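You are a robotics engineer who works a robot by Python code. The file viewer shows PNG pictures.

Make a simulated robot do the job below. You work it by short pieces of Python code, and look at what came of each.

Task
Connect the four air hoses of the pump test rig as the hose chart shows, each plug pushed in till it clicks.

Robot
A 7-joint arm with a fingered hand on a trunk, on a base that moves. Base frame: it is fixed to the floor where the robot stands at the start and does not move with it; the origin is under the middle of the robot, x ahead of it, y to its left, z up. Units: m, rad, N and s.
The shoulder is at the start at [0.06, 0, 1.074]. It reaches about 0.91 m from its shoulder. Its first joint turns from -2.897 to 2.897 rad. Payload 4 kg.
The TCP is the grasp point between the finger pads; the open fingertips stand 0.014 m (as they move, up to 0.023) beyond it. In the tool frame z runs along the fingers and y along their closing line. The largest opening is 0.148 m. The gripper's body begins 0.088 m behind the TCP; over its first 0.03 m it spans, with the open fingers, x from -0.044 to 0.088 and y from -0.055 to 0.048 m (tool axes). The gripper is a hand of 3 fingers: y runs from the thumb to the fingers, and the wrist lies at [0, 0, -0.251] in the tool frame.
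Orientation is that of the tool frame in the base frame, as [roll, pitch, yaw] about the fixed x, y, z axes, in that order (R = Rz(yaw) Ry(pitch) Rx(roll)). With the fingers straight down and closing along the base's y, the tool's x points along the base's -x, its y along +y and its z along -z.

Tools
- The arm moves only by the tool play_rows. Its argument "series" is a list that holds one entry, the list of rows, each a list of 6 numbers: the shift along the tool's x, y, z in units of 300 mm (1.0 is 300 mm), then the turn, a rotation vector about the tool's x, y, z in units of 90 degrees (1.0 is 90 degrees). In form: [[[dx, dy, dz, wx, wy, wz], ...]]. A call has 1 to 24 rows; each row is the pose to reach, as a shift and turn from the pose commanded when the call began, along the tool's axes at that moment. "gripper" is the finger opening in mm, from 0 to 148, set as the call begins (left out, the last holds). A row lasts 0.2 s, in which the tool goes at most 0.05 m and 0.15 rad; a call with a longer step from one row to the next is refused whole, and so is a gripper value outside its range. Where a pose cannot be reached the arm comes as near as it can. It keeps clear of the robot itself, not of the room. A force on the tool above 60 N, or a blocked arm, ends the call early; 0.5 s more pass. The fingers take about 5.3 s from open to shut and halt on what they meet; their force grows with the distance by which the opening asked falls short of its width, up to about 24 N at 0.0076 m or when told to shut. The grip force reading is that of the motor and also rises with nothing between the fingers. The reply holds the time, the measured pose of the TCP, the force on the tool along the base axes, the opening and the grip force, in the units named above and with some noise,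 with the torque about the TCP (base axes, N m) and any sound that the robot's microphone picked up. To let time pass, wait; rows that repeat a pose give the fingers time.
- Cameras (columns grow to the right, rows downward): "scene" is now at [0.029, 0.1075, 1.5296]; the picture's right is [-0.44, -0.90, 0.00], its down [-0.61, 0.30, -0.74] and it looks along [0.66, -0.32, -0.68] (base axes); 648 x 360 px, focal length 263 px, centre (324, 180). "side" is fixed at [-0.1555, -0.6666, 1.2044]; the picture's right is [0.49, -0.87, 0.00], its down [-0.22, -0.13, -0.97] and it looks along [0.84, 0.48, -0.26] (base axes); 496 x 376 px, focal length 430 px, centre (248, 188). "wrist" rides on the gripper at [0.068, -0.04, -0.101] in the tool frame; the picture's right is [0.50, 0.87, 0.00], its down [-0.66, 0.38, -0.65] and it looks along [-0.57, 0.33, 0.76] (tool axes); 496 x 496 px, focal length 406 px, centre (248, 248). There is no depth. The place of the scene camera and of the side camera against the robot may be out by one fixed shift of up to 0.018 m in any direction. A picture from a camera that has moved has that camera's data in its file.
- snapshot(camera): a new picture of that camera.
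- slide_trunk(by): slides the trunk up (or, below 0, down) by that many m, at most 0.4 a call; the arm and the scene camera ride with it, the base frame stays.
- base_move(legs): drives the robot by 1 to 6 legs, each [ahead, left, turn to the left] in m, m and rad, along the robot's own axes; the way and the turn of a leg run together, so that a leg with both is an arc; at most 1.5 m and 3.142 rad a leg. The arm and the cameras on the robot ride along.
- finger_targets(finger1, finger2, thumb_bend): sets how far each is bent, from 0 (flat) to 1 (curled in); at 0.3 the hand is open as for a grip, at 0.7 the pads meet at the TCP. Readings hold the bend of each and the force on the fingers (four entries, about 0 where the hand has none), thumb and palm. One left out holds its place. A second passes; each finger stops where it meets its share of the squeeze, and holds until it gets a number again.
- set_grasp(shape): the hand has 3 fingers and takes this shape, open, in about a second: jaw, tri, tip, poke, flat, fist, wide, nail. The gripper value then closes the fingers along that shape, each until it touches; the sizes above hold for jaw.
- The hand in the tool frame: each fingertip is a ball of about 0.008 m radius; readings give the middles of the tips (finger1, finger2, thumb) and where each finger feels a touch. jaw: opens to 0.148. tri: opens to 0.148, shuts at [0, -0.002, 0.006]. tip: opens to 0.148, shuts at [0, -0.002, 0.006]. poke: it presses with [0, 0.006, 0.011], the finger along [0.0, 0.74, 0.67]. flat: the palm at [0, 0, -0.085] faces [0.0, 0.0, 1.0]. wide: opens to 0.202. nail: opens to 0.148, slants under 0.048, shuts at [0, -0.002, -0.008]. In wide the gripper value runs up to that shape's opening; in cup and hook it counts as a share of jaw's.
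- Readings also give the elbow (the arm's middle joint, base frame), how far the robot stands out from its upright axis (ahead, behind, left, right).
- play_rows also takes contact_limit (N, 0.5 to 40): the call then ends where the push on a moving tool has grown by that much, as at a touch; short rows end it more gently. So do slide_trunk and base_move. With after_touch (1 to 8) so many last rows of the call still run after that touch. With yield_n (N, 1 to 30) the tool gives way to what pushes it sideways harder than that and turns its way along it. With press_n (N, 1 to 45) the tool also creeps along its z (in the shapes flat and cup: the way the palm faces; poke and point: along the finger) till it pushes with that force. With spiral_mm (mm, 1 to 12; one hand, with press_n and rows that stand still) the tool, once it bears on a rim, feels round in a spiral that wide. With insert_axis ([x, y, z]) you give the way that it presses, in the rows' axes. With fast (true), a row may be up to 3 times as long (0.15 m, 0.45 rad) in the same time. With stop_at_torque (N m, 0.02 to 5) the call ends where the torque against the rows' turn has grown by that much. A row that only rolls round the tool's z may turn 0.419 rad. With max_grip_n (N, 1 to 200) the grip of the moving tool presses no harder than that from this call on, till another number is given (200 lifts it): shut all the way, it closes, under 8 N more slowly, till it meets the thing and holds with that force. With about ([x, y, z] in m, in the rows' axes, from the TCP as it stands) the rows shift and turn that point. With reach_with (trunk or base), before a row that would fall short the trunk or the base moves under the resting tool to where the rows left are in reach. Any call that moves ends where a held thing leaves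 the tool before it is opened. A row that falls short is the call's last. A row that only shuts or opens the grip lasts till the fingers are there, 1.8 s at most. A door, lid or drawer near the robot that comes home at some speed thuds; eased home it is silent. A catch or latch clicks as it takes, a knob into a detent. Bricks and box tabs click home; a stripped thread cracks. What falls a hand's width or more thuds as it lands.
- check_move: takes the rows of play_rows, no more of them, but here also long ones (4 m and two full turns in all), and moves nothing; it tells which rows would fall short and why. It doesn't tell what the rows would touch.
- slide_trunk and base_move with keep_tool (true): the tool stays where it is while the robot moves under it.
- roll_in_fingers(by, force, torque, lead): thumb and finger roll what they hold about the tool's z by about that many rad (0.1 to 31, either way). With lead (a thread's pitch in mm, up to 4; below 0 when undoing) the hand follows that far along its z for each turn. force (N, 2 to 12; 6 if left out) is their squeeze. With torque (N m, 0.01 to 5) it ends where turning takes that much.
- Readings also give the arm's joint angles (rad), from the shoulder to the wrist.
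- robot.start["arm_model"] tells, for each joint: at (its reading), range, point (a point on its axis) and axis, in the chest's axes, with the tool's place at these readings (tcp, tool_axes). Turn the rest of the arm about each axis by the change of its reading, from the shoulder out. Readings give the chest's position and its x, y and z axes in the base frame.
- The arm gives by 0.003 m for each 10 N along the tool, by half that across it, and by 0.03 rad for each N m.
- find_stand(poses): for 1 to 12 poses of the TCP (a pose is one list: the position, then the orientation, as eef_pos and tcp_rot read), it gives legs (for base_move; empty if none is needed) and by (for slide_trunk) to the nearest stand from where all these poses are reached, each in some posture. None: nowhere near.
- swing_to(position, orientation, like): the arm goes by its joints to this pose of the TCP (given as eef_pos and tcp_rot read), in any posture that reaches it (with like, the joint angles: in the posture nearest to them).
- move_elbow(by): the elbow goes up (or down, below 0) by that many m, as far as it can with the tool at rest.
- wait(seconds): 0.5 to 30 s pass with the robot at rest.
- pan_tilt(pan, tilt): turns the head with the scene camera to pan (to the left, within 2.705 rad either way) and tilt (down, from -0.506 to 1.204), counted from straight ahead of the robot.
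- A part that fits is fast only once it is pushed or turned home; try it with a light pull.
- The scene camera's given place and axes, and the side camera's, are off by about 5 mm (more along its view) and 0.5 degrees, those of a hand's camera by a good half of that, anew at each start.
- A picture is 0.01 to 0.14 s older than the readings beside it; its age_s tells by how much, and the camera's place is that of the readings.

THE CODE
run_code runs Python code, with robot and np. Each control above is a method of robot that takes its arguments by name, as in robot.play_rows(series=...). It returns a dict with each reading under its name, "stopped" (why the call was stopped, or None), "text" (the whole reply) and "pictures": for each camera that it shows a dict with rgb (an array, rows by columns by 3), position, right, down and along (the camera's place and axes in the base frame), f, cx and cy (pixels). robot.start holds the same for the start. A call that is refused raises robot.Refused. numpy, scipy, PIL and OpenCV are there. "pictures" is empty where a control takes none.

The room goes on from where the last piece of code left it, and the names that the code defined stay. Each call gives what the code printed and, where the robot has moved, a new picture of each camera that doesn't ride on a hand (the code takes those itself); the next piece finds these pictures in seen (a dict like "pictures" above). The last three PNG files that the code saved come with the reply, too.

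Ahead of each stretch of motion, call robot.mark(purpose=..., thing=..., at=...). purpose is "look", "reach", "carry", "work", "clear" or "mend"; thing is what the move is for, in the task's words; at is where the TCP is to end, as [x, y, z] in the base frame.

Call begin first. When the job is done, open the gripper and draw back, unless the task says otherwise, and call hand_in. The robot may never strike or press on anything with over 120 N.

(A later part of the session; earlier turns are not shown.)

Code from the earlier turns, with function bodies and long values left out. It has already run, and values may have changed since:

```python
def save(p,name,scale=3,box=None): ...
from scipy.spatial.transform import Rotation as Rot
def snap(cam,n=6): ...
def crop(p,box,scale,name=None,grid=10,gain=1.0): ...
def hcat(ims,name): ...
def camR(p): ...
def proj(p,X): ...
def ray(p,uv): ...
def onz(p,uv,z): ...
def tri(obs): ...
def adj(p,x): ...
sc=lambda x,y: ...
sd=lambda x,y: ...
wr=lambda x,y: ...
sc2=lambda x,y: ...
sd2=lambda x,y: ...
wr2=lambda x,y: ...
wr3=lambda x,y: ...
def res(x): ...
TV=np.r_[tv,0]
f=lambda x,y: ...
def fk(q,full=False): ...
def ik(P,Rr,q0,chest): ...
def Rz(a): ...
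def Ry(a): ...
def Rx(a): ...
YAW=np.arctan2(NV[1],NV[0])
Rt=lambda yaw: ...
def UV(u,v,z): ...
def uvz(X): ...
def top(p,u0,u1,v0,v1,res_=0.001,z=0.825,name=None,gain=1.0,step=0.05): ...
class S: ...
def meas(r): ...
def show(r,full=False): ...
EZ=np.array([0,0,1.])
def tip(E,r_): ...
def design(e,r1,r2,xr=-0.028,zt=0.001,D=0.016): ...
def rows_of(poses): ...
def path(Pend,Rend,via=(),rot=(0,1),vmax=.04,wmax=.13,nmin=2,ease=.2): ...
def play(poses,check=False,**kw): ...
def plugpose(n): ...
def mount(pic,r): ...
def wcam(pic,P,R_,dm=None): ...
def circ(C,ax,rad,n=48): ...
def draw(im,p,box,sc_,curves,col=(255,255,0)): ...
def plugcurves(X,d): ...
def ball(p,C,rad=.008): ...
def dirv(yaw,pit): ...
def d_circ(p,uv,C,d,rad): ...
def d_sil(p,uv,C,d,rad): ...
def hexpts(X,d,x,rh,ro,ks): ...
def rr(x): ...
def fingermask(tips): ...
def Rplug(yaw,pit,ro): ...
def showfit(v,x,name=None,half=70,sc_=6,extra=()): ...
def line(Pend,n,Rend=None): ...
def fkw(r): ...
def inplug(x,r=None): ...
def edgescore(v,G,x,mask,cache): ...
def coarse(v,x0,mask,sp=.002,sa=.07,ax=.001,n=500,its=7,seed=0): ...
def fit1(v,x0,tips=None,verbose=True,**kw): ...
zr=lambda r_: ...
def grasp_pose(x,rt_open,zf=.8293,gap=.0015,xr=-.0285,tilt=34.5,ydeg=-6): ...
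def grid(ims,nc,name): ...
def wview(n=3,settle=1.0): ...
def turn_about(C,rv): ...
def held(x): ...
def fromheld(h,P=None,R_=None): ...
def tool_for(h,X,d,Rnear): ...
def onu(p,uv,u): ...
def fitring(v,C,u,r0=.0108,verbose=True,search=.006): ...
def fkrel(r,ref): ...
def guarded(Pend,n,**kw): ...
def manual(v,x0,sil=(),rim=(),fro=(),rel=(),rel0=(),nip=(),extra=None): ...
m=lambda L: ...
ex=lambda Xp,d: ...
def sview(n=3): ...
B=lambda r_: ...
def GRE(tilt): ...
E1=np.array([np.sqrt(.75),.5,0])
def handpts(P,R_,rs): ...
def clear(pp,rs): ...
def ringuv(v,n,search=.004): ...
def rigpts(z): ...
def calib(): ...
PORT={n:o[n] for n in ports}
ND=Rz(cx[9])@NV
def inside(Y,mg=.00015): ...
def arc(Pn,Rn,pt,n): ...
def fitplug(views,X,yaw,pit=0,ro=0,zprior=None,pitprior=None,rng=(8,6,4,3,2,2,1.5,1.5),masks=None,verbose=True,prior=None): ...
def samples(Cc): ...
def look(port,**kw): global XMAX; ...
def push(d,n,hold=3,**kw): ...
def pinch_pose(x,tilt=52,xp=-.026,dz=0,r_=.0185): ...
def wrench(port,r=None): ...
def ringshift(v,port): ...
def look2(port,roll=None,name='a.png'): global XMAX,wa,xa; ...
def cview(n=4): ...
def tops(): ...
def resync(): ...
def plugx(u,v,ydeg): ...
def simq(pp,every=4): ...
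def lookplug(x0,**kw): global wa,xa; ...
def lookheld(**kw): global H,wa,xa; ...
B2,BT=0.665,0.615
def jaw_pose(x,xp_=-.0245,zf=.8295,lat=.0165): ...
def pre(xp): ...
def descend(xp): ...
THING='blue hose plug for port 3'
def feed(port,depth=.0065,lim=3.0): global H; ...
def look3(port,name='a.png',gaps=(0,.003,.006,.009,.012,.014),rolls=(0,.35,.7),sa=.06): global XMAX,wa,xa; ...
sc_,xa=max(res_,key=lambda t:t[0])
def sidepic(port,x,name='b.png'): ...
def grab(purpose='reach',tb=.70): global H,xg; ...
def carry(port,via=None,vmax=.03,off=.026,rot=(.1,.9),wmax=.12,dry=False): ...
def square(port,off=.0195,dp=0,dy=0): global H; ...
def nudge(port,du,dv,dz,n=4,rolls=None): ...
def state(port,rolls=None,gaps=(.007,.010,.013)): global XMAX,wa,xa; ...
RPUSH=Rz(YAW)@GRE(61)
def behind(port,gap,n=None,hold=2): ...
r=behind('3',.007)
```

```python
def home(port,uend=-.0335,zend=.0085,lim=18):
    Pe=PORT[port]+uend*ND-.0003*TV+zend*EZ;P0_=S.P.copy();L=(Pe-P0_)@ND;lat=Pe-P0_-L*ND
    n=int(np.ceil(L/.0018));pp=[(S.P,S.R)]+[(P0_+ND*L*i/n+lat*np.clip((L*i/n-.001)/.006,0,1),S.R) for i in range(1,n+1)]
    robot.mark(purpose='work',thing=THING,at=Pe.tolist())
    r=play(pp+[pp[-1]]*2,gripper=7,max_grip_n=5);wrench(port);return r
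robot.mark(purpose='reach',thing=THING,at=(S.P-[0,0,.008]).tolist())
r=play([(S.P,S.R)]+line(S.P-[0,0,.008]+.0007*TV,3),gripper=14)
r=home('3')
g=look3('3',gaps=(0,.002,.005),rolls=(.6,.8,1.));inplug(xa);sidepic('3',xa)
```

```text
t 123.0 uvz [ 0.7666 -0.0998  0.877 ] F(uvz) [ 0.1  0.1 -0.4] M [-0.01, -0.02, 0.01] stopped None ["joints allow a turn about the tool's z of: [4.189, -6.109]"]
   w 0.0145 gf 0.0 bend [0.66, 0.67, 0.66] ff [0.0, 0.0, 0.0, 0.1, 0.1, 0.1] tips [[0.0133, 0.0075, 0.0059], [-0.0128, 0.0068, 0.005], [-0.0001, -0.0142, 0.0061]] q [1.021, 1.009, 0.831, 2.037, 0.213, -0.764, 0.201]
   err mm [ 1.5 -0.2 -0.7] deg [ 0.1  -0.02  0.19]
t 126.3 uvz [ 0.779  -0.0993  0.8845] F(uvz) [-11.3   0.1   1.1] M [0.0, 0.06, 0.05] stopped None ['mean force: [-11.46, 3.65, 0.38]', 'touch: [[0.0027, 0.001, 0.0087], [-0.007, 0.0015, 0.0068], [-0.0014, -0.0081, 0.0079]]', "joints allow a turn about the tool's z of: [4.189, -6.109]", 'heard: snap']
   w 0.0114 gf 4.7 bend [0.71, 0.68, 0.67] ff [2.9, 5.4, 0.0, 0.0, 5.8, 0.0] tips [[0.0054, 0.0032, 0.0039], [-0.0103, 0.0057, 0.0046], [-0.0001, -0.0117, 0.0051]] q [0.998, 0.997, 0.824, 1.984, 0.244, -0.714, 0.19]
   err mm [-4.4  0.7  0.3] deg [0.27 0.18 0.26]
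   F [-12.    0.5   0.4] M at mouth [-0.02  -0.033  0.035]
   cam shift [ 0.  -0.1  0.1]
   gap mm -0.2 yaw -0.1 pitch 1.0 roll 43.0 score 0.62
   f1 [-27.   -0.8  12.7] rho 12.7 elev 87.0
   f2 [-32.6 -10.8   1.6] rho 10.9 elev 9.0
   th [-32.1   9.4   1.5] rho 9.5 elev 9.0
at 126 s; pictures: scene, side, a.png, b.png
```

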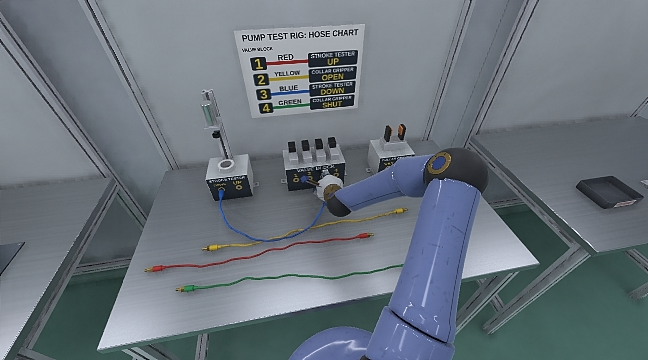

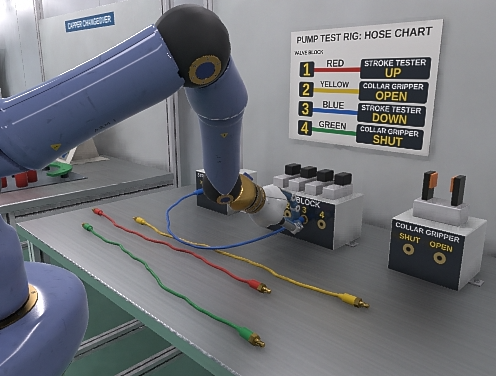

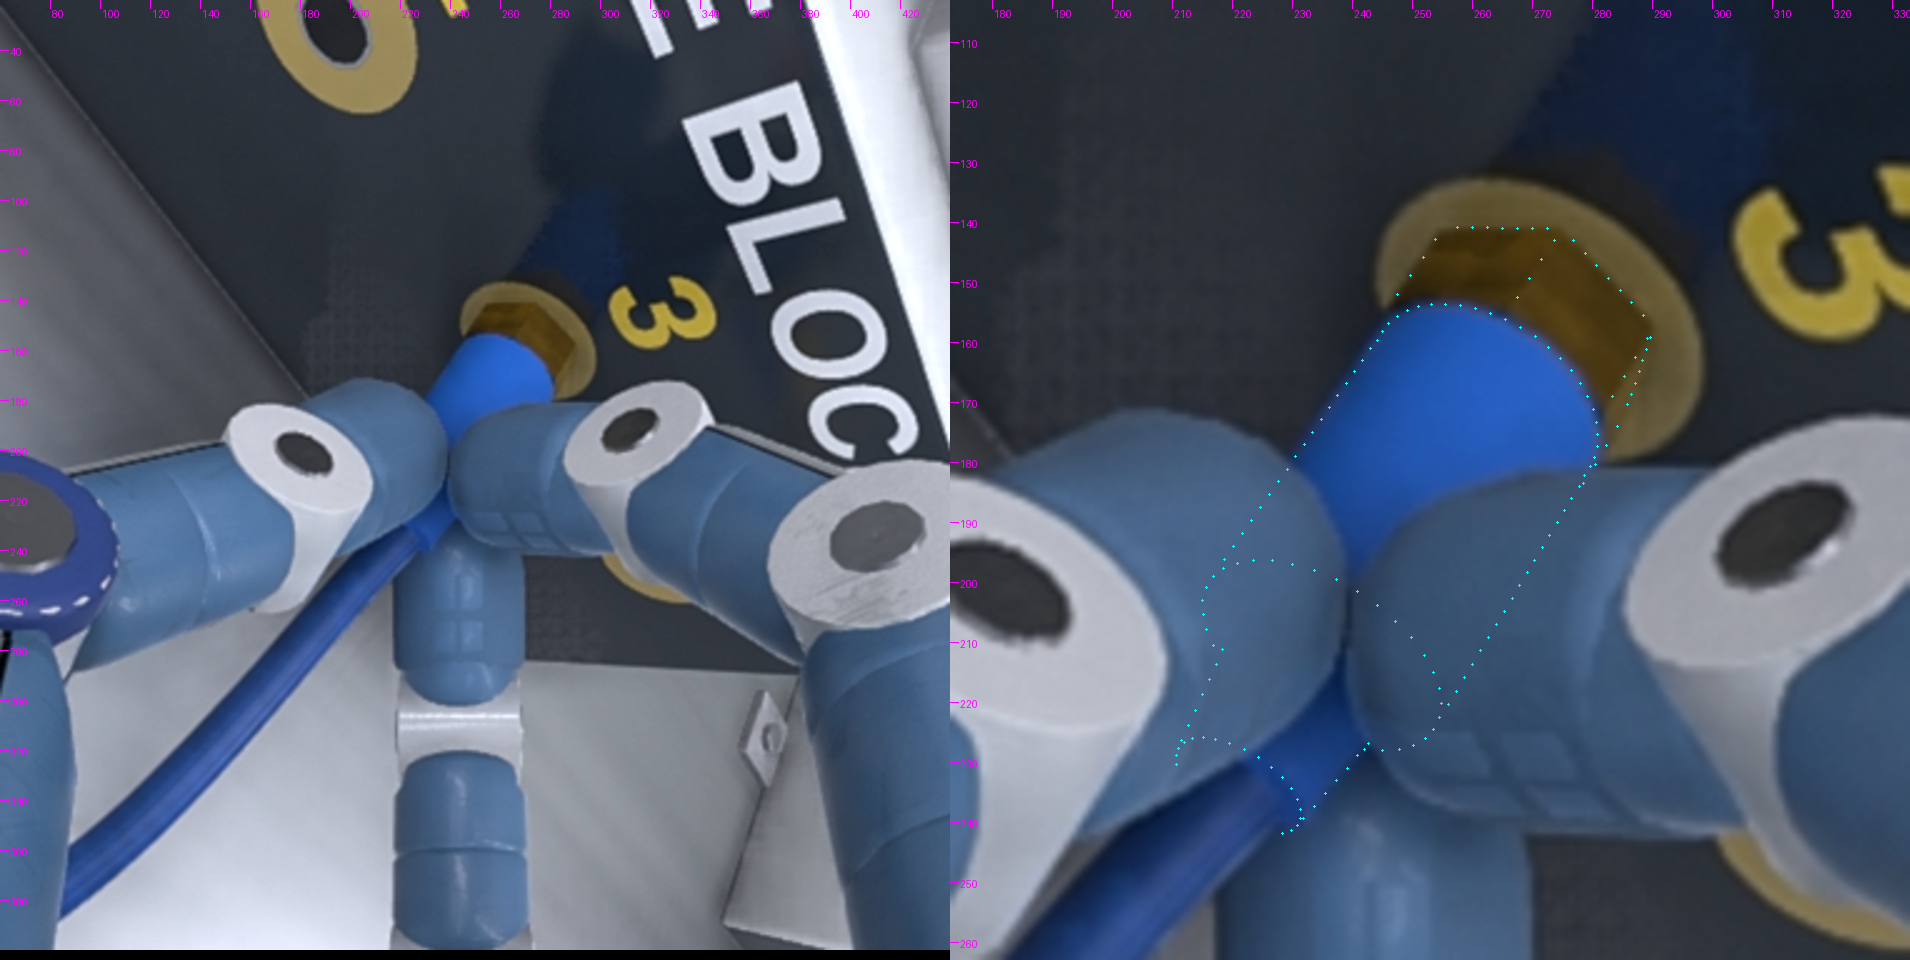

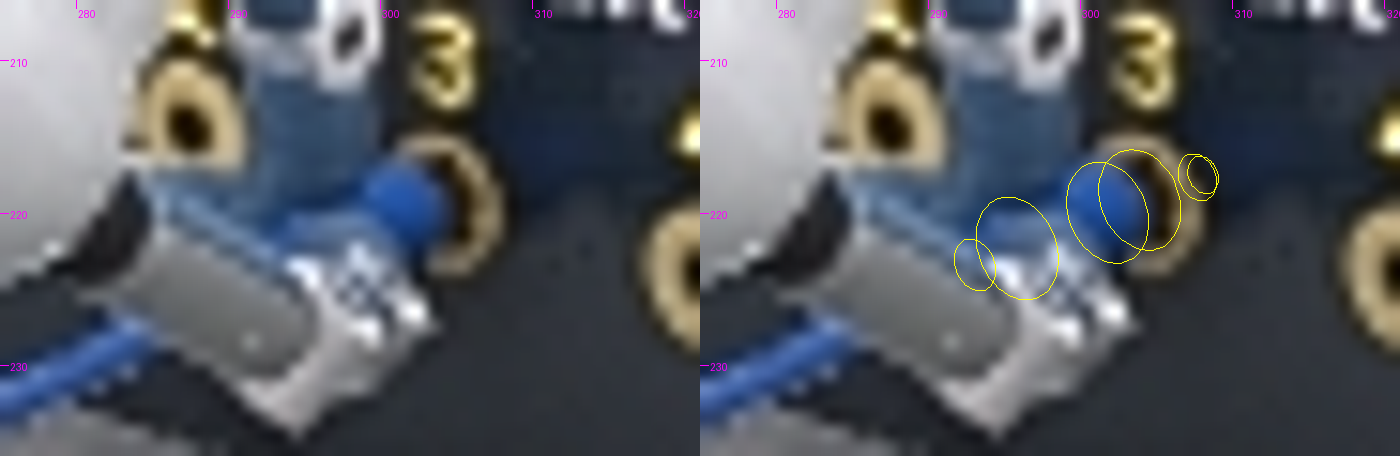

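```python
def letgo(port):
    Pn=S.P-.016*ND
    robot.mark(purpose='work',thing=THING,at=Pn.tolist())
    pp=line(Pn,4);r=play(pp+[pp[-1]]);wrench(port)
    robot.mark(purpose='clear',thing=THING,at=Pn.tolist())
    r=robot.finger_targets(finger1=0.62,finger2=B2,thumb_bend=BT);show(r)
    return look3(port,gaps=(0,.002,.005),rolls=(xa[5],))
g=letgo('3');tops()
xp=plugx(.609,.283,90);Pp,Rg,Pg=pre(xp)
pp=path(Pp,Rg,via=[S.P-.03*ND+[0,0,.05],UV(.66,.08,.96),Pp-.04*dirv(xp[3],0)+[0,0,.05]],vmax=.04,wmax=.12,rot=(.08,.88));clear(pp,[.022,.015,.025])
print(robot.check_move(series=[rows_of(pp)])['text']);simq(pp)
print(uvz(onz(cview(1),np.array([538.,266]),.8205)))
print([j['range'] for j in robot.start['arm_model']['joints']] if 'joints' in robot.start['arm_model'] else robot.start['arm_model'])
```

```text
t 127.8 uvz [ 0.7699 -0.1001  0.8831] F(uvz) [ 2.2  0.4 -0.2] M [-0.01, -0.04, -0.02] stopped None ['touch: [-, [-0.0034, 0.0037, 0.0079], -]', "joints allow a turn about the tool's z of: [4.189, -6.109]"]
   w 0.0068 gf 3.1 bend [0.71, 0.69, 0.68] ff [0.0, 1.3, 0.1, 0.0, 0.1, 0.0] tips [[0.0057, 0.0035, 0.004], [-0.0083, 0.0061, 0.0045], [0.0007, -0.0109, 0.0054]] q [1.016, 0.99, 0.829, 2.028, 0.225, -0.747, 0.206]
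   err mm [ 2.5 -0.1 -1.1] deg [ 0.16 -0.31  0.03]
   F [ 2.2  0.4 -0.2] M at mouth [-0.002 -0.035 -0.037]
t 129.1 uvz [ 0.7687 -0.0999  0.8836] F(uvz) [-0.1 -0.9 -0.2] M [0.0, 0.0, 0.0] stopped None ['mean force: [0.5, -0.16, 0.18]']
   w 0.0151 gf 0.1 bend [0.67, 0.66, 0.63] ff [0.1, 0.0, 0.1, 0.0, 0.1, 0.1] tips [[0.0132, 0.0065, 0.0051], [-0.0135, 0.0089, 0.0058], [0.0001, -0.0202, 0.0059]] q [1.016, 0.988, 0.831, 2.032, 0.227, -0.747, 0.206]
   err mm [ 1.3  0.1 -0.6] deg [ 0.19 -0.09  0.02]
   cam shift [ 0.   0.5 -0.3]
   gap mm 0.2 yaw -0.0 pitch 0.7 roll 42.0 score 0.69
rows 21 lowest body 0.867 ('palm', 20) lowest 0.833 ('th', 20) max u 0.789 ('f1', 0)
every row is in reach
fingertips at the last pose, as now bent (base frame): [[0.663, 0.097, 0.861], [0.671, 0.081, 0.842], [0.64, 0.087, 0.843]]
   [ 1.09  0.82  0.92  2.18  0.25 -0.67  0.22] elbow [ 0.34 -0.24  1.29] 0.0
   [ 1.22  0.81  1.09  2.21  0.03 -0.3   0.16] elbow [ 0.32 -0.26  1.29] 0.0
   [ 1.18  0.96  1.19  2.06 -0.13  0.11  0.02] elbow [ 0.35 -0.27  1.25] 0.0
   [ 0.95  1.16  1.18  1.8  -0.22  0.49 -0.13] elbow [ 0.41 -0.24  1.2 ] 0.0
   [ 0.72  1.31  1.11  1.64 -0.27  0.53 -0.18] elbow [ 0.46 -0.18  1.14] 0.0
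   [ 0.71  1.32  1.11  1.63 -0.27  0.53 -0.19] elbow [ 0.46 -0.18  1.14] 0.0
[ 0.374  -0.6591  0.8205]
{'at': [-0.27716, -0.41609, -0.83479, 1.79891, -0.30473, 1.62839, -2.10173], 'range': [[-2.86234, 2.86234], [-1.46608, 2.05949], [-2.56563, 2.56563], [0.03491, 2.56563], [-2.86234, 2.86234], [-2.00713, 2.00713], [-3.00197, 3.00197]], 'point': [[0.06, 0.0, -0.1617], [0.0601, 0.0, 0.0002], [0.0208, -0.0112, 0.0926], [-0.0418, -0.0571, 0.318], [0.04, -0.1179, 0.3587], [0.2293, -0.2291, 0.3713], [0.2293, -0.2291, 0.3013]], 'axis': [[0.0, 0.0, -1.0], [-0.2736, 0.9618, 0.0], [-0.3887, -0.1106, 0.9147], [0.4684, 0.8312, 0.2996], [0.8607, -0.5058, 0.0574], [0.5066, 0.8622, 0.0001], [-0.0001, 0.0001, -1.0]], 'slides': [False, False, False, False, False, False, False], 'tcp': [0.2292, -0.2291, 0.1206], 'tool_axes': [[-1.0, 0.0003, 0.0001], [0.0003, 1.0, 0.0001], [-0.0001, 0.0001, -1.0]]}
at 129 s; pictures: scene, side, a.png, b.png
```

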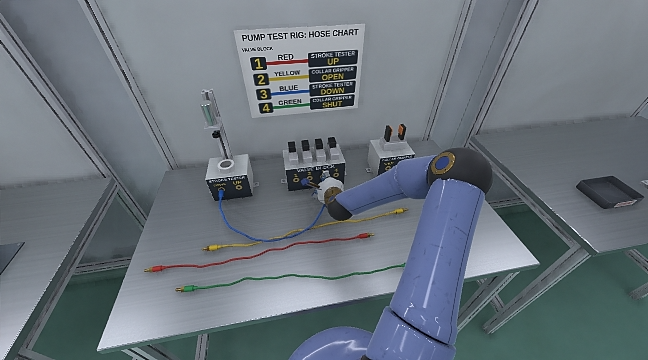

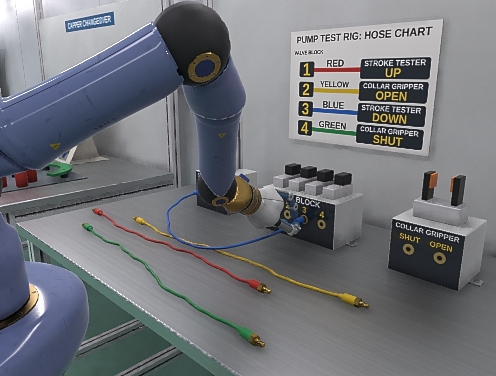

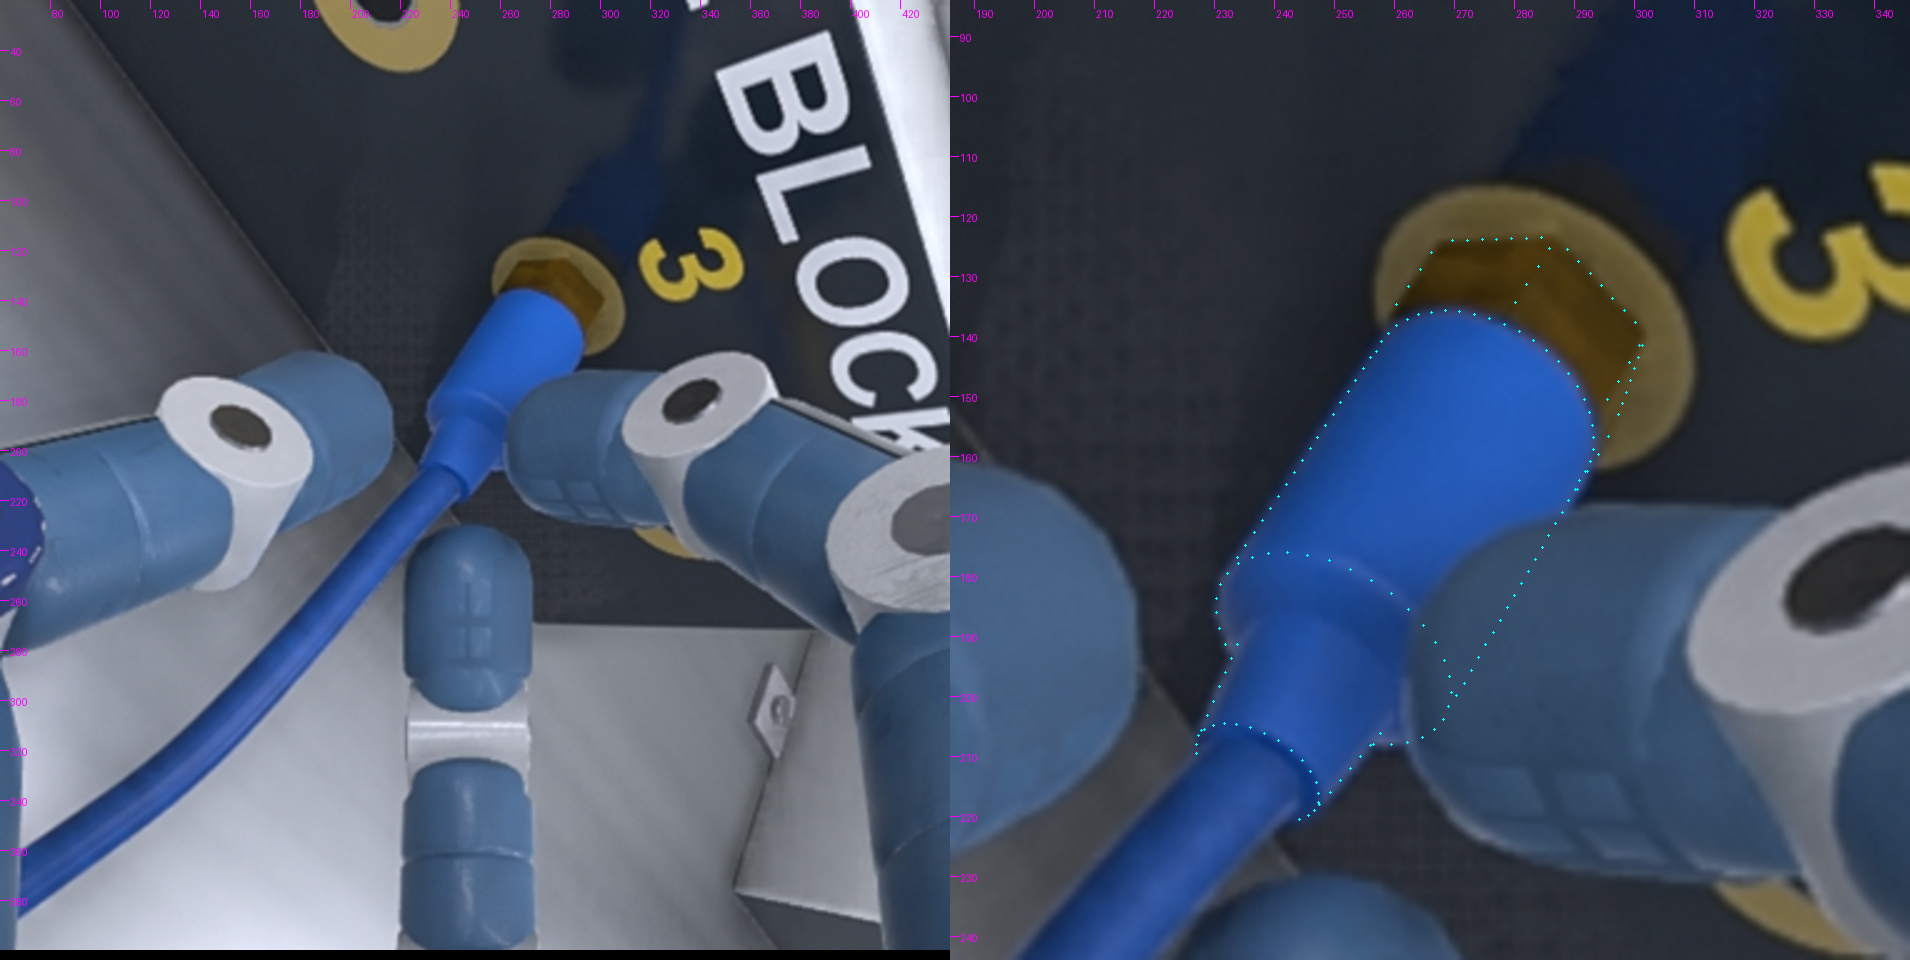

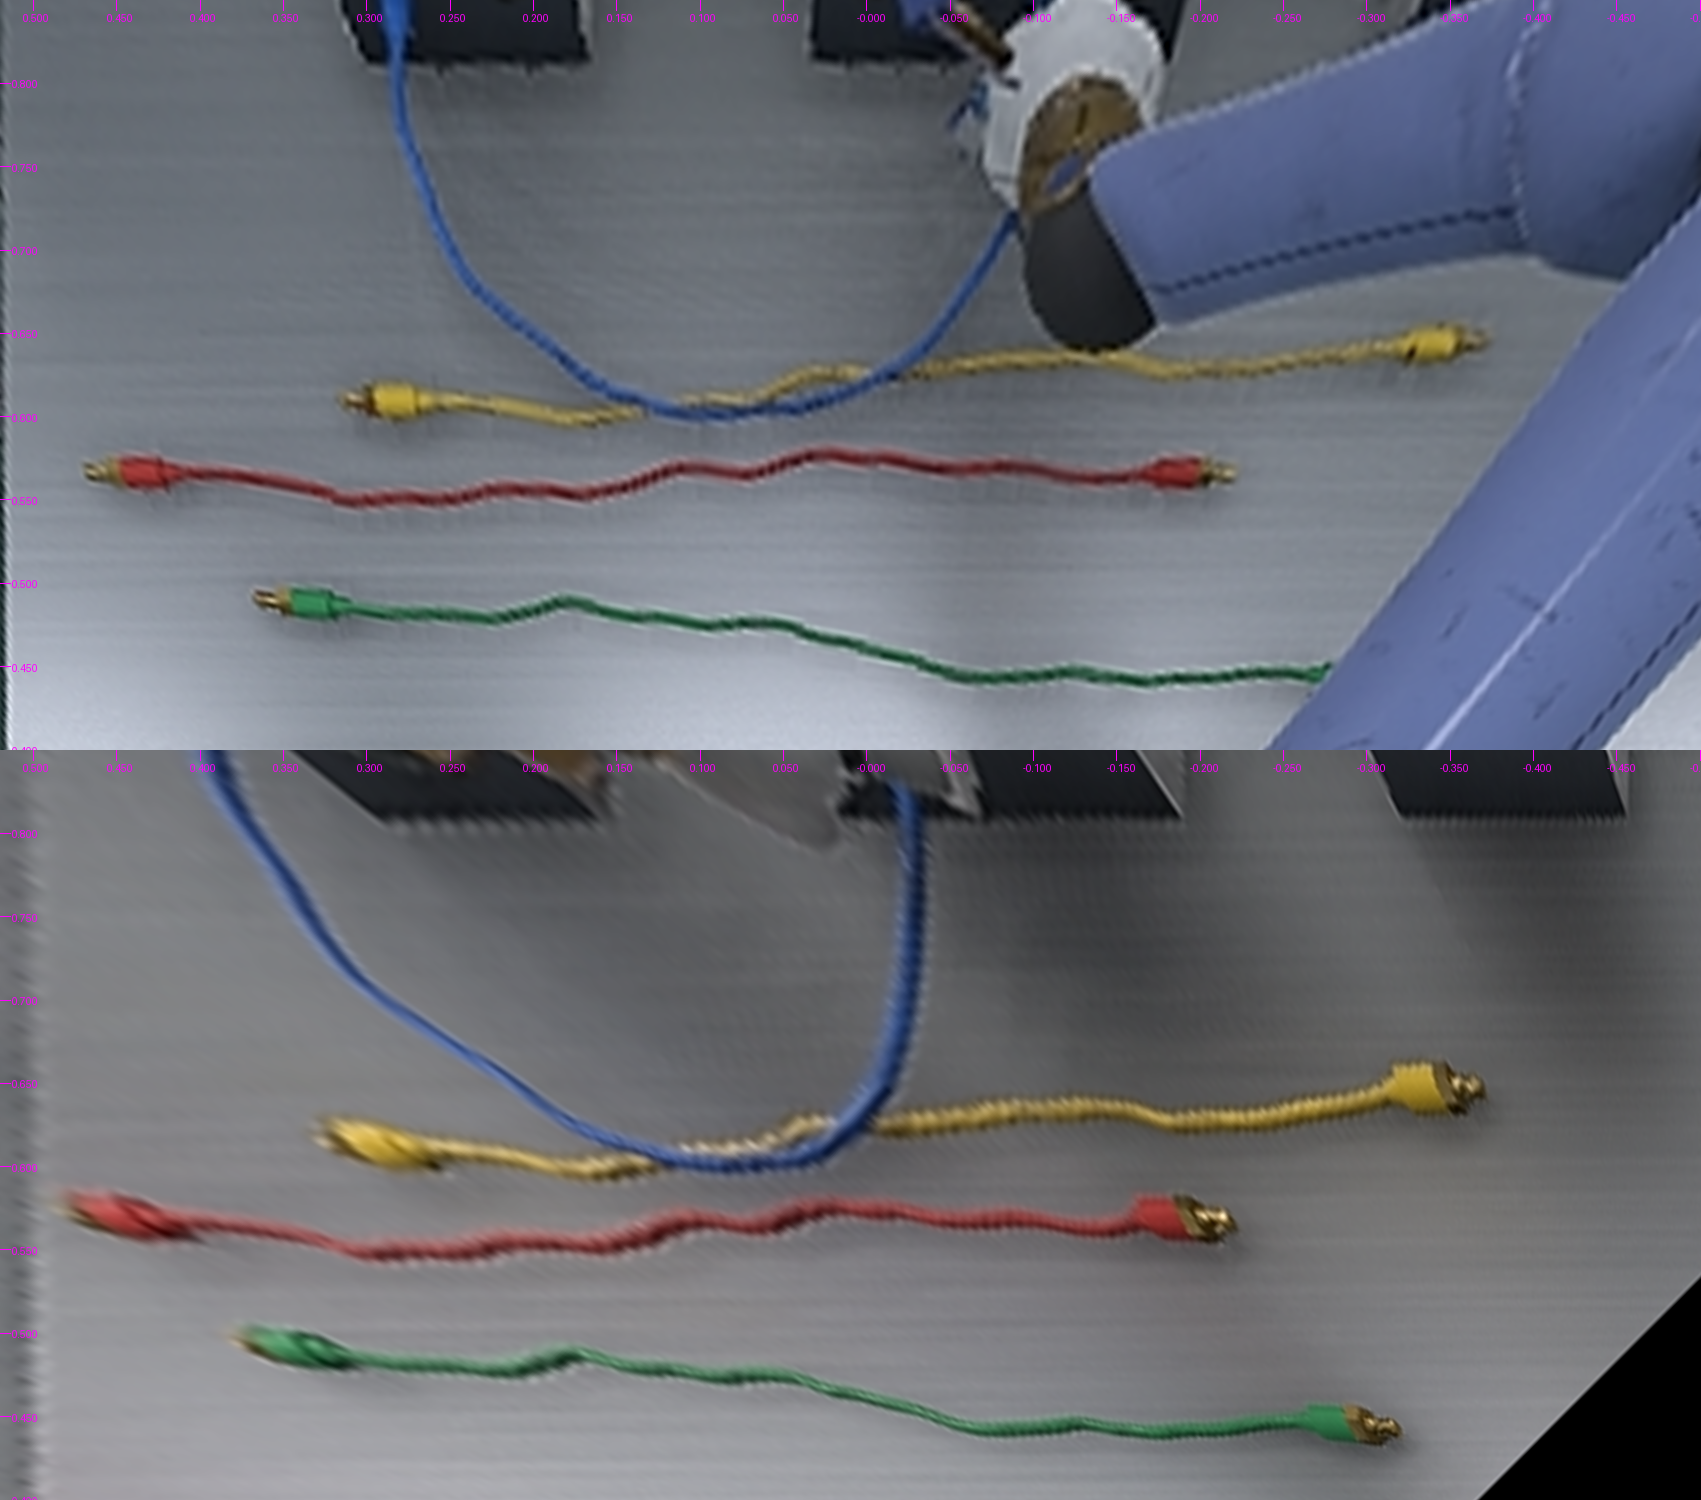

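```python
THING='yellow hose plug for port 2'
robot.mark(purpose='reach',thing=THING,at=Pg.tolist())
r=play(pp,max_grip_n=200);lookplug(xp)
```

```text
t 133.7 uvz [0.6143 0.2545 0.852 ] F(uvz) [ 0.3 -0.8  0.4] M [-0.02, 0.02, 0.01] stopped None ["joints allow a turn about the tool's z of: [4.189, -3.491]"]
   w 0.0263 gf 0.1 bend [0.62, 0.66, 0.61] ff [0.0, 0.0, 0.0, 0.0, 0.0, 0.0] tips [[0.0203, 0.012, 0.0057], [-0.0135, 0.0089, 0.0058], [0.0, -0.0246, 0.0057]] q [0.712, 1.321, 1.114, 1.632, -0.283, 0.529, -0.18]
   err mm [ 0.7 -0.9 -0.4] deg [ 0.23  0.05 -0.01]
free fit [0.6078 0.2989 0.8299] -0.7
plug [0.6082 0.2999 0.8288] yaw 91.45 pitch 0.1 roll 0.7 score 0.74
   f1 [-25.6  -6.4  38.6] rho 39.2 elev 81.0
   f2 [-44.8 -17.6  13. ] rho 21.9 elev 36.0
   th [-47.1  18.4  12.8] rho 22.4 elev 35.0
at 134 s; pictures: scene, side, a.png
```

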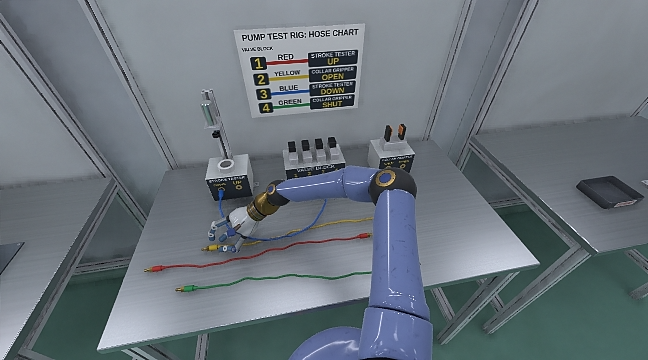

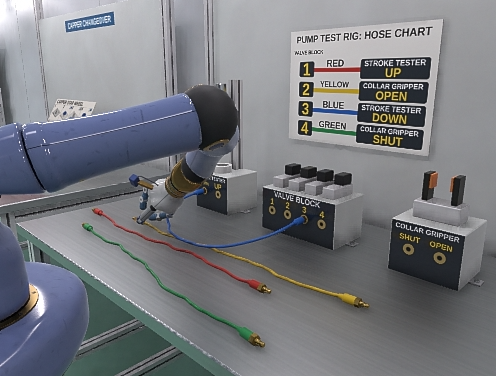

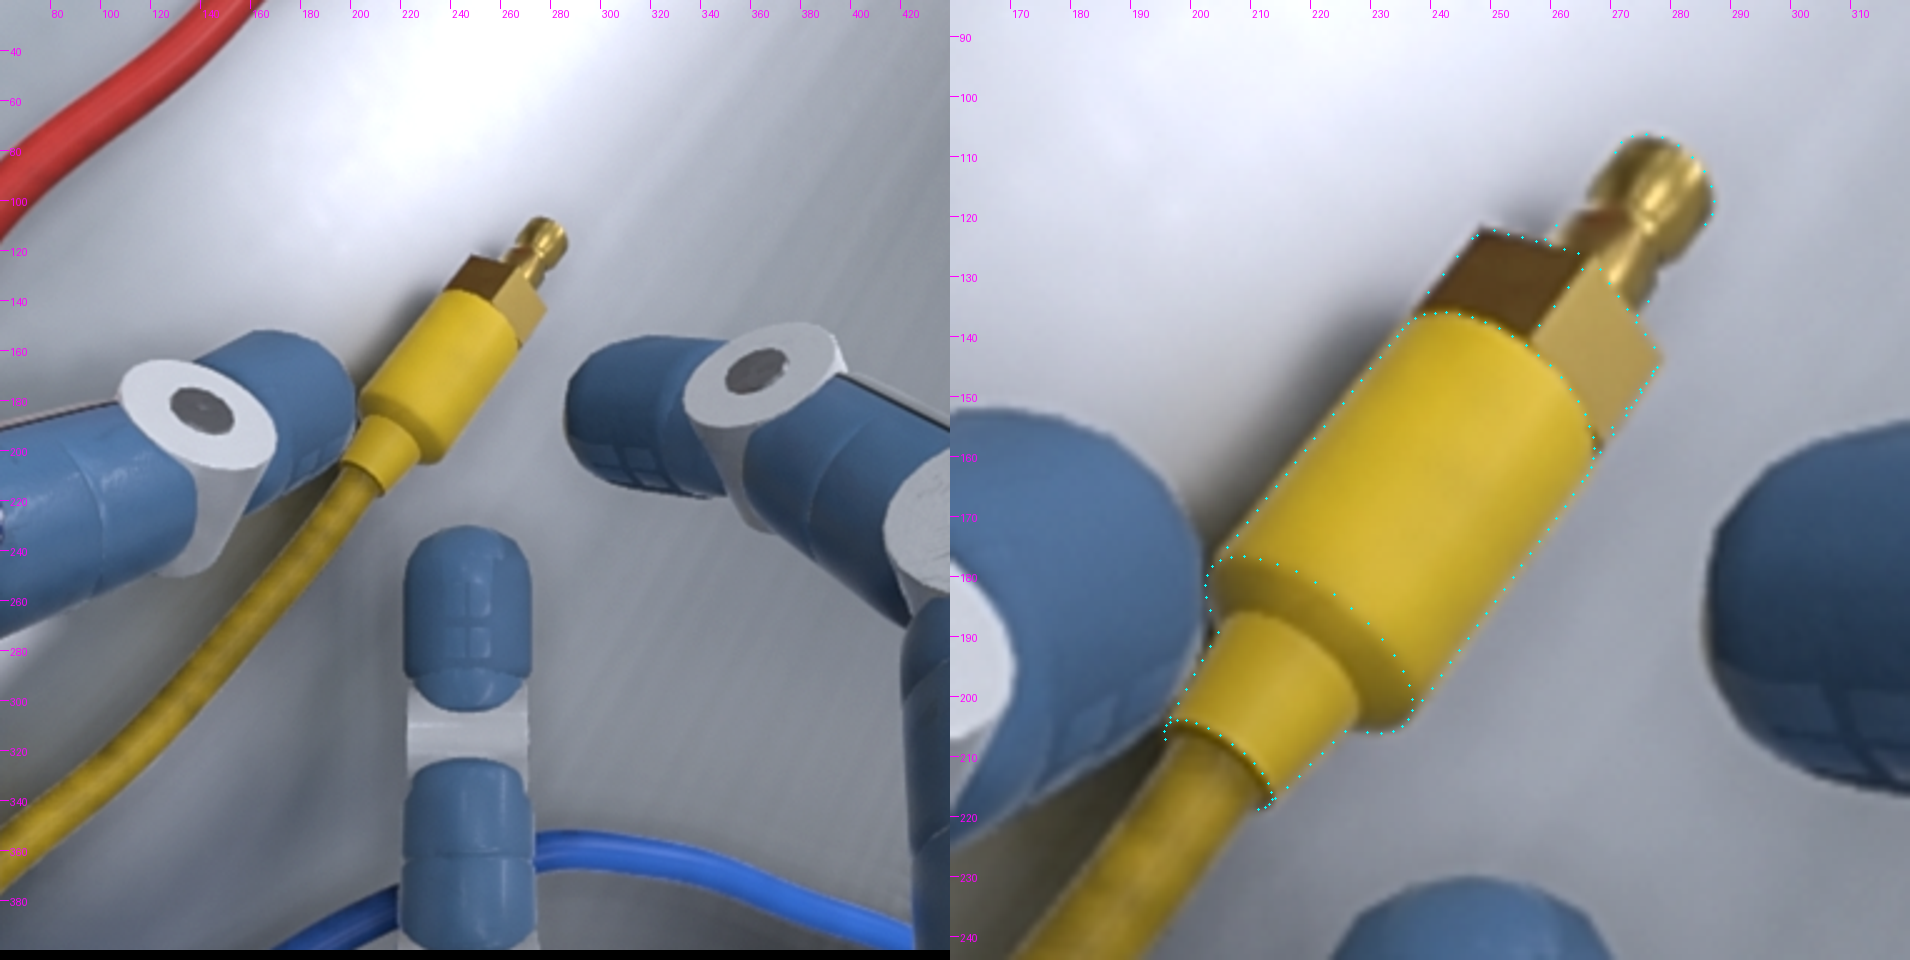

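```python
grab()
```

```text
t 136.5 uvz [0.6121 0.2758 0.8408] F(uvz) [ 0.6 -0.9  1.3] M [0.0, 0.03, 0.01] stopped stopped in row 11: the force on the tool changed by as much as was asked; the commanded pose now lies on the row's line, as far along as the tool got ['touch: [-, -, [-0.0049, -0.0254, 0.0146]]', "joints allow a turn about the tool's z of: [4.189, -3.316]", "stopped in row 11: the force on the tool changed by as much as was asked; the commanded pose now lies on the row's line, as far along as the tool got"]
   w 0.0259 gf 1.4 bend [0.62, 0.66, 0.62] ff [0.0, 0.1, 0.1, 0.0, 1.6, 0.1] tips [[0.0203, 0.012, 0.0057], [-0.0135, 0.0089, 0.0058], [0.0003, -0.0243, 0.0063]] q [0.649, 1.353, 1.1, 1.578, -0.286, 0.536, -0.188]
   err mm [-1.4  0.4  3.4] deg [0.07 0.07 0.04]
fk [0.6123 0.2759 0.8399] Pg [0.6134 0.2754 0.8394]
   touch at dz mm 0.5
t 137.0 uvz [0.6121 0.2761 0.8404] F(uvz) [0.6 0.6 3.4] M [0.0, 0.05, -0.05] stopped None ['touch: [-, -, [-0.0052, -0.0257, 0.014]]', "joints allow a turn about the tool's z of: [4.189, -3.316]"]
   w 0.0259 gf 1.6 bend [0.62, 0.66, 0.6] ff [0.1, 0.1, 0.0, 0.0, 3.1, 0.1] tips [[0.0203, 0.012, 0.0057], [-0.0135, 0.0089, 0.0058], [0.0001, -0.0257, 0.0043]] q [0.649, 1.354, 1.1, 1.576, -0.286, 0.534, -0.19]
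   err mm [-1.3  0.7  2. ] deg [0.13 0.08 0.  ]
t 138.3 uvz [0.6121 0.2756 0.8404] F(uvz) [ 1.1 -0.2  3.7] M [0.04, 0.05, 0.04] stopped None ['mean force: [-0.58, -0.19, 3.17]', 'touch: [-, [-0.0146, 0.0026, 0.008], [-0.0039, -0.0166, 0.0132]]']
   w 0.0202 gf 3.5 bend [0.62, 0.66, 0.68] ff [0.0, 3.0, 0.1, 0.1, 4.3, 0.0] tips [[0.0203, 0.012, 0.0057], [-0.0144, 0.0064, 0.0048], [-0.0003, -0.0169, 0.0097]] q [0.651, 1.354, 1.1, 1.576, -0.286, 0.534, -0.19]
   err mm [-1.3  0.2  2. ] deg [0.04 0.1  0.2 ]
plug [0.6132 0.2993 0.8281] yaw 84.13 pitch -0.72 roll 1.9 score 0.72
   f1 [-4.9 -2.  25.2] rho 25.3 elev 85.0
   f2 [-24.1 -14.4  -1.5] rho 14.5 elev -6.0
   th [-23.4  13.2  -1.3] rho 13.3 elev -5.0
at 138 s; pictures: scene, side, a.png
```

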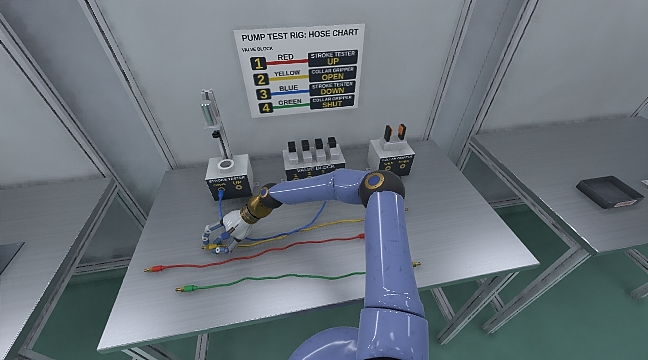

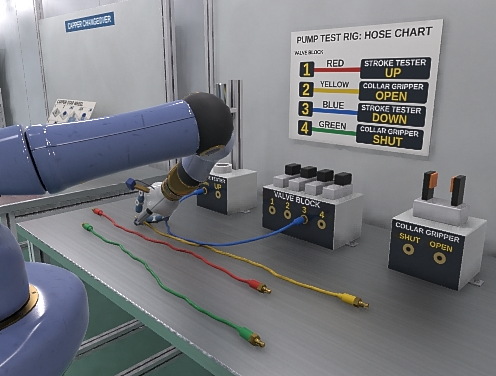

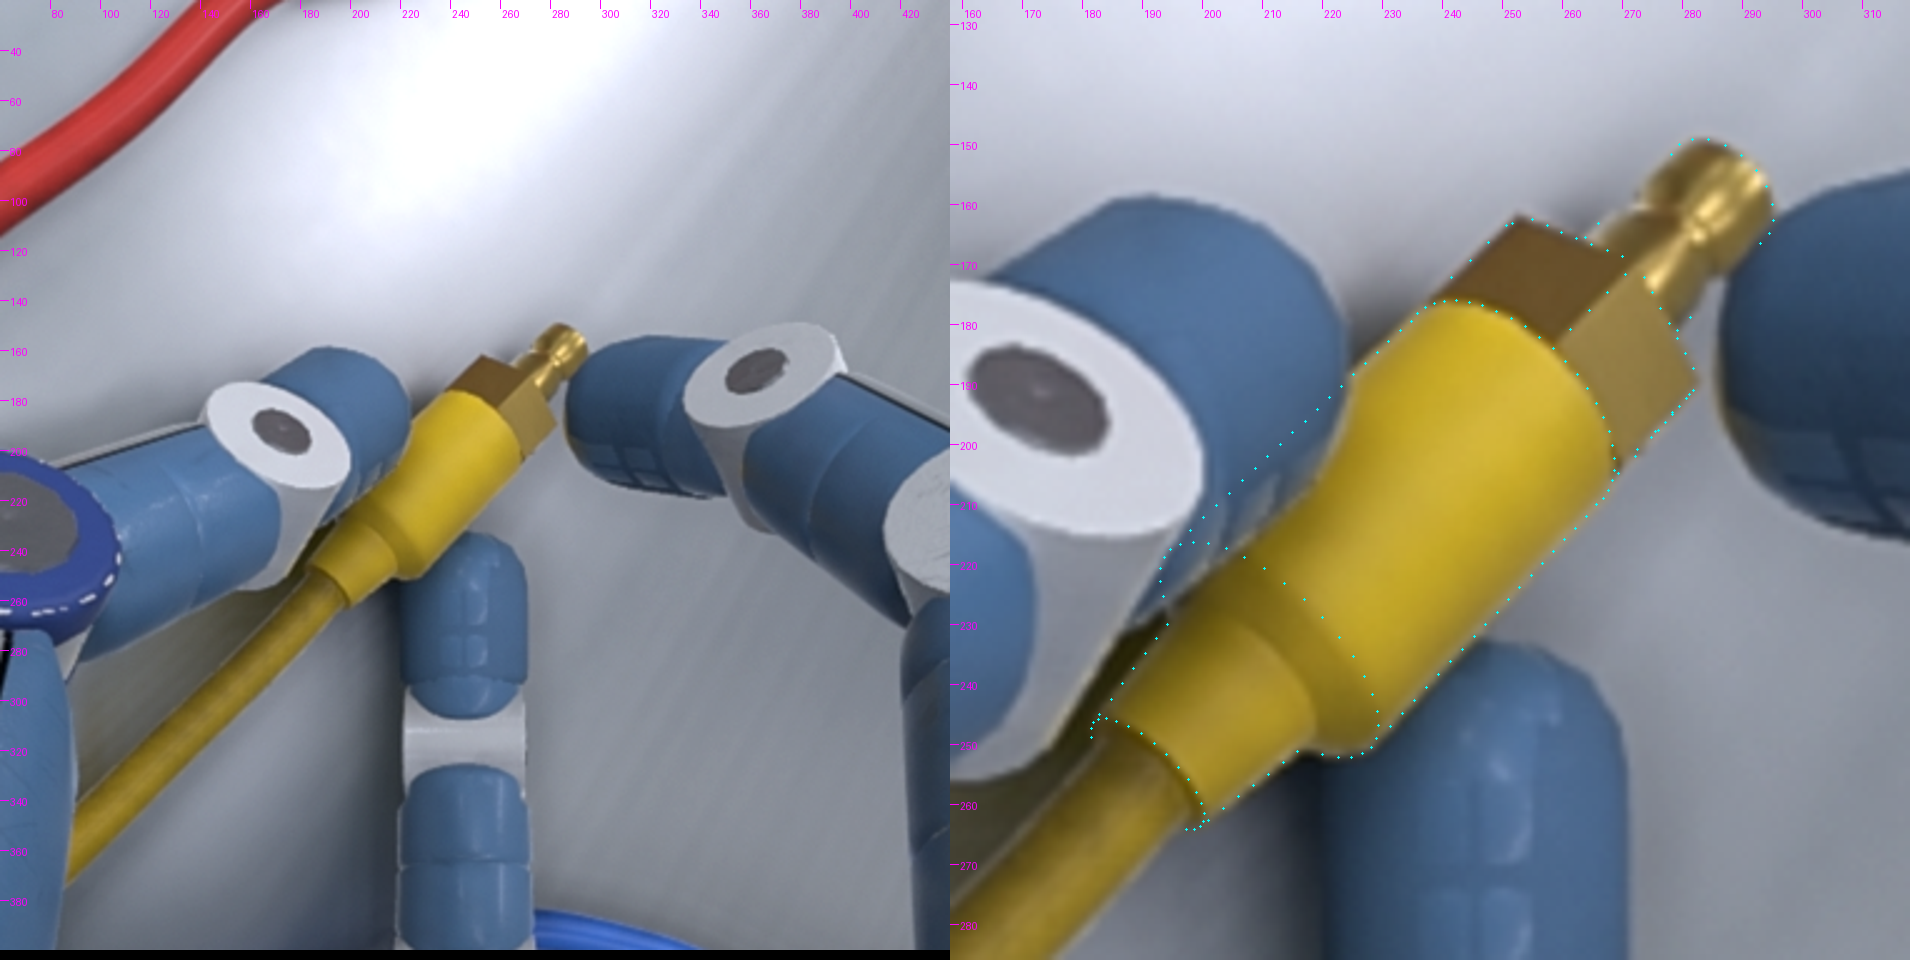

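```python
def room(P,R_,port,rs=(.022,.015,.015)):
    s=np.linspace(0,.12,61);X=PORT[port]-s[:,None]*ND-(np.clip(s-.035,0,1)**2*2.0)[:,None]*EZ;rad=np.where(s<.031,.009,.003)
    o=sorted((round(float((np.linalg.norm(X-c,axis=1)-rad).min()-r_),4),n) for n,(c,r_) in handpts(P,R_,list(rs)).items());print('room to',port,o[:3])
via=lambda Pn:[UV(.603,.274,.875),UV(.595,.16,.915),UV(.68,-.02,.915),Pn-.03*ND+[0,0,.006]]
pp=carry('2',via=via,vmax=.028,off=.028,rot=(.08,.8),dry=True);room(*pp[-1],'3');simq(pp)
room(PORT['2']-.05*ND+.002*EZ,RPUSH,'3',(.022,.022,.022));room(PORT['2']-.036*ND+.008*EZ,RPUSH,'3',(.01,.01,.01))
print({n:((uvz(c-PORT['2'])*1000).round(0).tolist(),r_) for n,(c,r_) in handpts(*pp[-1],[.022,.015,.015]).items()})
```

```text
rows 24 lowest body 0.856 ('palm', 0) lowest 0.822 ('f2', 0) max u 0.791 ('f1', 23)
every row is in reach
room to 3 [(0.0049, 'f2P'), (0.0082, 'f2D'), (0.0238, 'f2')]
   [ 0.73  1.26  1.13  1.69 -0.26  0.51 -0.15] elbow [ 0.45 -0.19  1.16] 0.0
   [ 1.    1.04  1.14  2.07 -0.16  0.14  0.01] elbow [ 0.39 -0.25  1.23] 0.0
   [ 1.11  0.87  1.09  2.27 -0.   -0.22  0.15] elbow [ 0.35 -0.25  1.28] 0.0
   [ 1.08  0.77  1.    2.32  0.23 -0.5   0.26] elbow [ 0.34 -0.23  1.3 ] 0.0
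   [ 1.03  0.83  0.88  2.13  0.32 -0.51  0.24] elbow [ 0.36 -0.23  1.28] 0.0
   [ 0.96  0.9   0.82  1.97  0.33 -0.43  0.2 ] elbow [ 0.38 -0.23  1.26] 0.0
room to 3 [(-0.0021, 'f2P'), (0.0082, 'f2D'), (0.0214, 'f2')]
room to 3 [(0.0037, 'f2P'), (0.0154, 'f2D'), (0.0245, 'f2')]
{'f1': ([-34.0, -2.0, 24.0], 0.008), 'f1D': ([-37.0, -4.0, 44.0], 0.009), 'f1P': ([-54.0, -10.0, 73.0], 0.011), 'f2': ([-50.0, -15.0, -1.0], 0.008), 'f2D': ([-65.0, -30.0, 1.0], 0.009), 'f2P': ([-93.0, -49.0, 13.0], 0.011), 'th': ([-53.0, 11.0, 2.0], 0.008), 'thD': ([-72.0, 22.0, 6.0], 0.009), 'thP': ([-103.0, 29.0, 21.0], 0.011), 'cam': ([-122.0, 55.0, 119.0], 0.022), 'palm': ([-142.0, -22.0, 79.0], 0.056), 'wrist': ([-248.0, -44.0, 161.0], 0.065)}
at 138 s; pictures: scene, side
```

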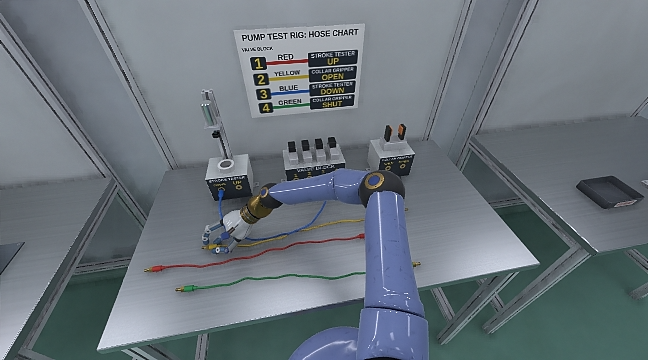

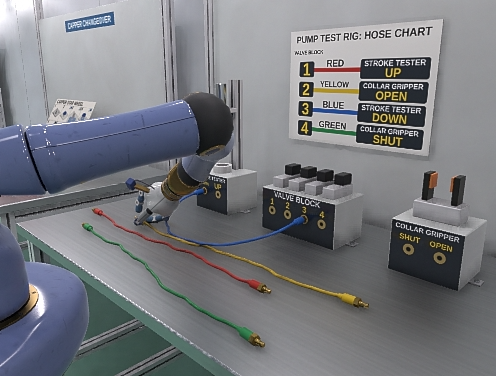

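```python
r=carry('2',via=via,vmax=.028,off=.028,rot=(.08,.8))
look('2',sp=.003,sa=.12)
```

```text
rows 24 lowest body 0.856 ('palm', 0) lowest 0.822 ('f2', 0) max u 0.791 ('f1', 23)
every row is in reach
t 140.4 uvz [0.599  0.1914 0.9011] F(uvz) [-0.6 -0.8 -0.1] M [-0.01, 0.01, 0.01] stopped stopped in row 8: the held thing left the tool; the commanded pose is now the measured one ["joints allow a turn about the tool's z of: [4.189, -3.84]", 'stopped in row 8: the held thing left the tool; the commanded pose is now the measured one']
   w 0.0161 gf 0.1 bend [0.62, 0.66, 0.7] ff [0.1, 0.1, 0.0, 0.1, 0.1, 0.0] tips [[0.0203, 0.012, 0.0057], [-0.0137, 0.0083, 0.0059], [-0.0001, -0.013, 0.0095]] q [0.946, 1.084, 1.134, 1.993, -0.182, 0.232, -0.031]
   err mm [-165.8  243.8   15.3] deg [-0.37  0.68 66.11]
plug [ 0.7865 -0.0552  0.8771] yaw -5.76 pitch -5.03 roll -4.3 score 0.13
   f1 [-5.1  3.2 23.5] rho 23.7 elev 82.0
   f2 [-18.5 -12.   -4. ] rho 12.7 elev -19.0
   th [-21.   13.4  -3. ] rho 13.7 elev -13.0
   tip-port mm [-14.3  -7.2  -0.1] ring-port [0. 0. 0.]
at 140 s; pictures: scene, side, a.png, b.png
```

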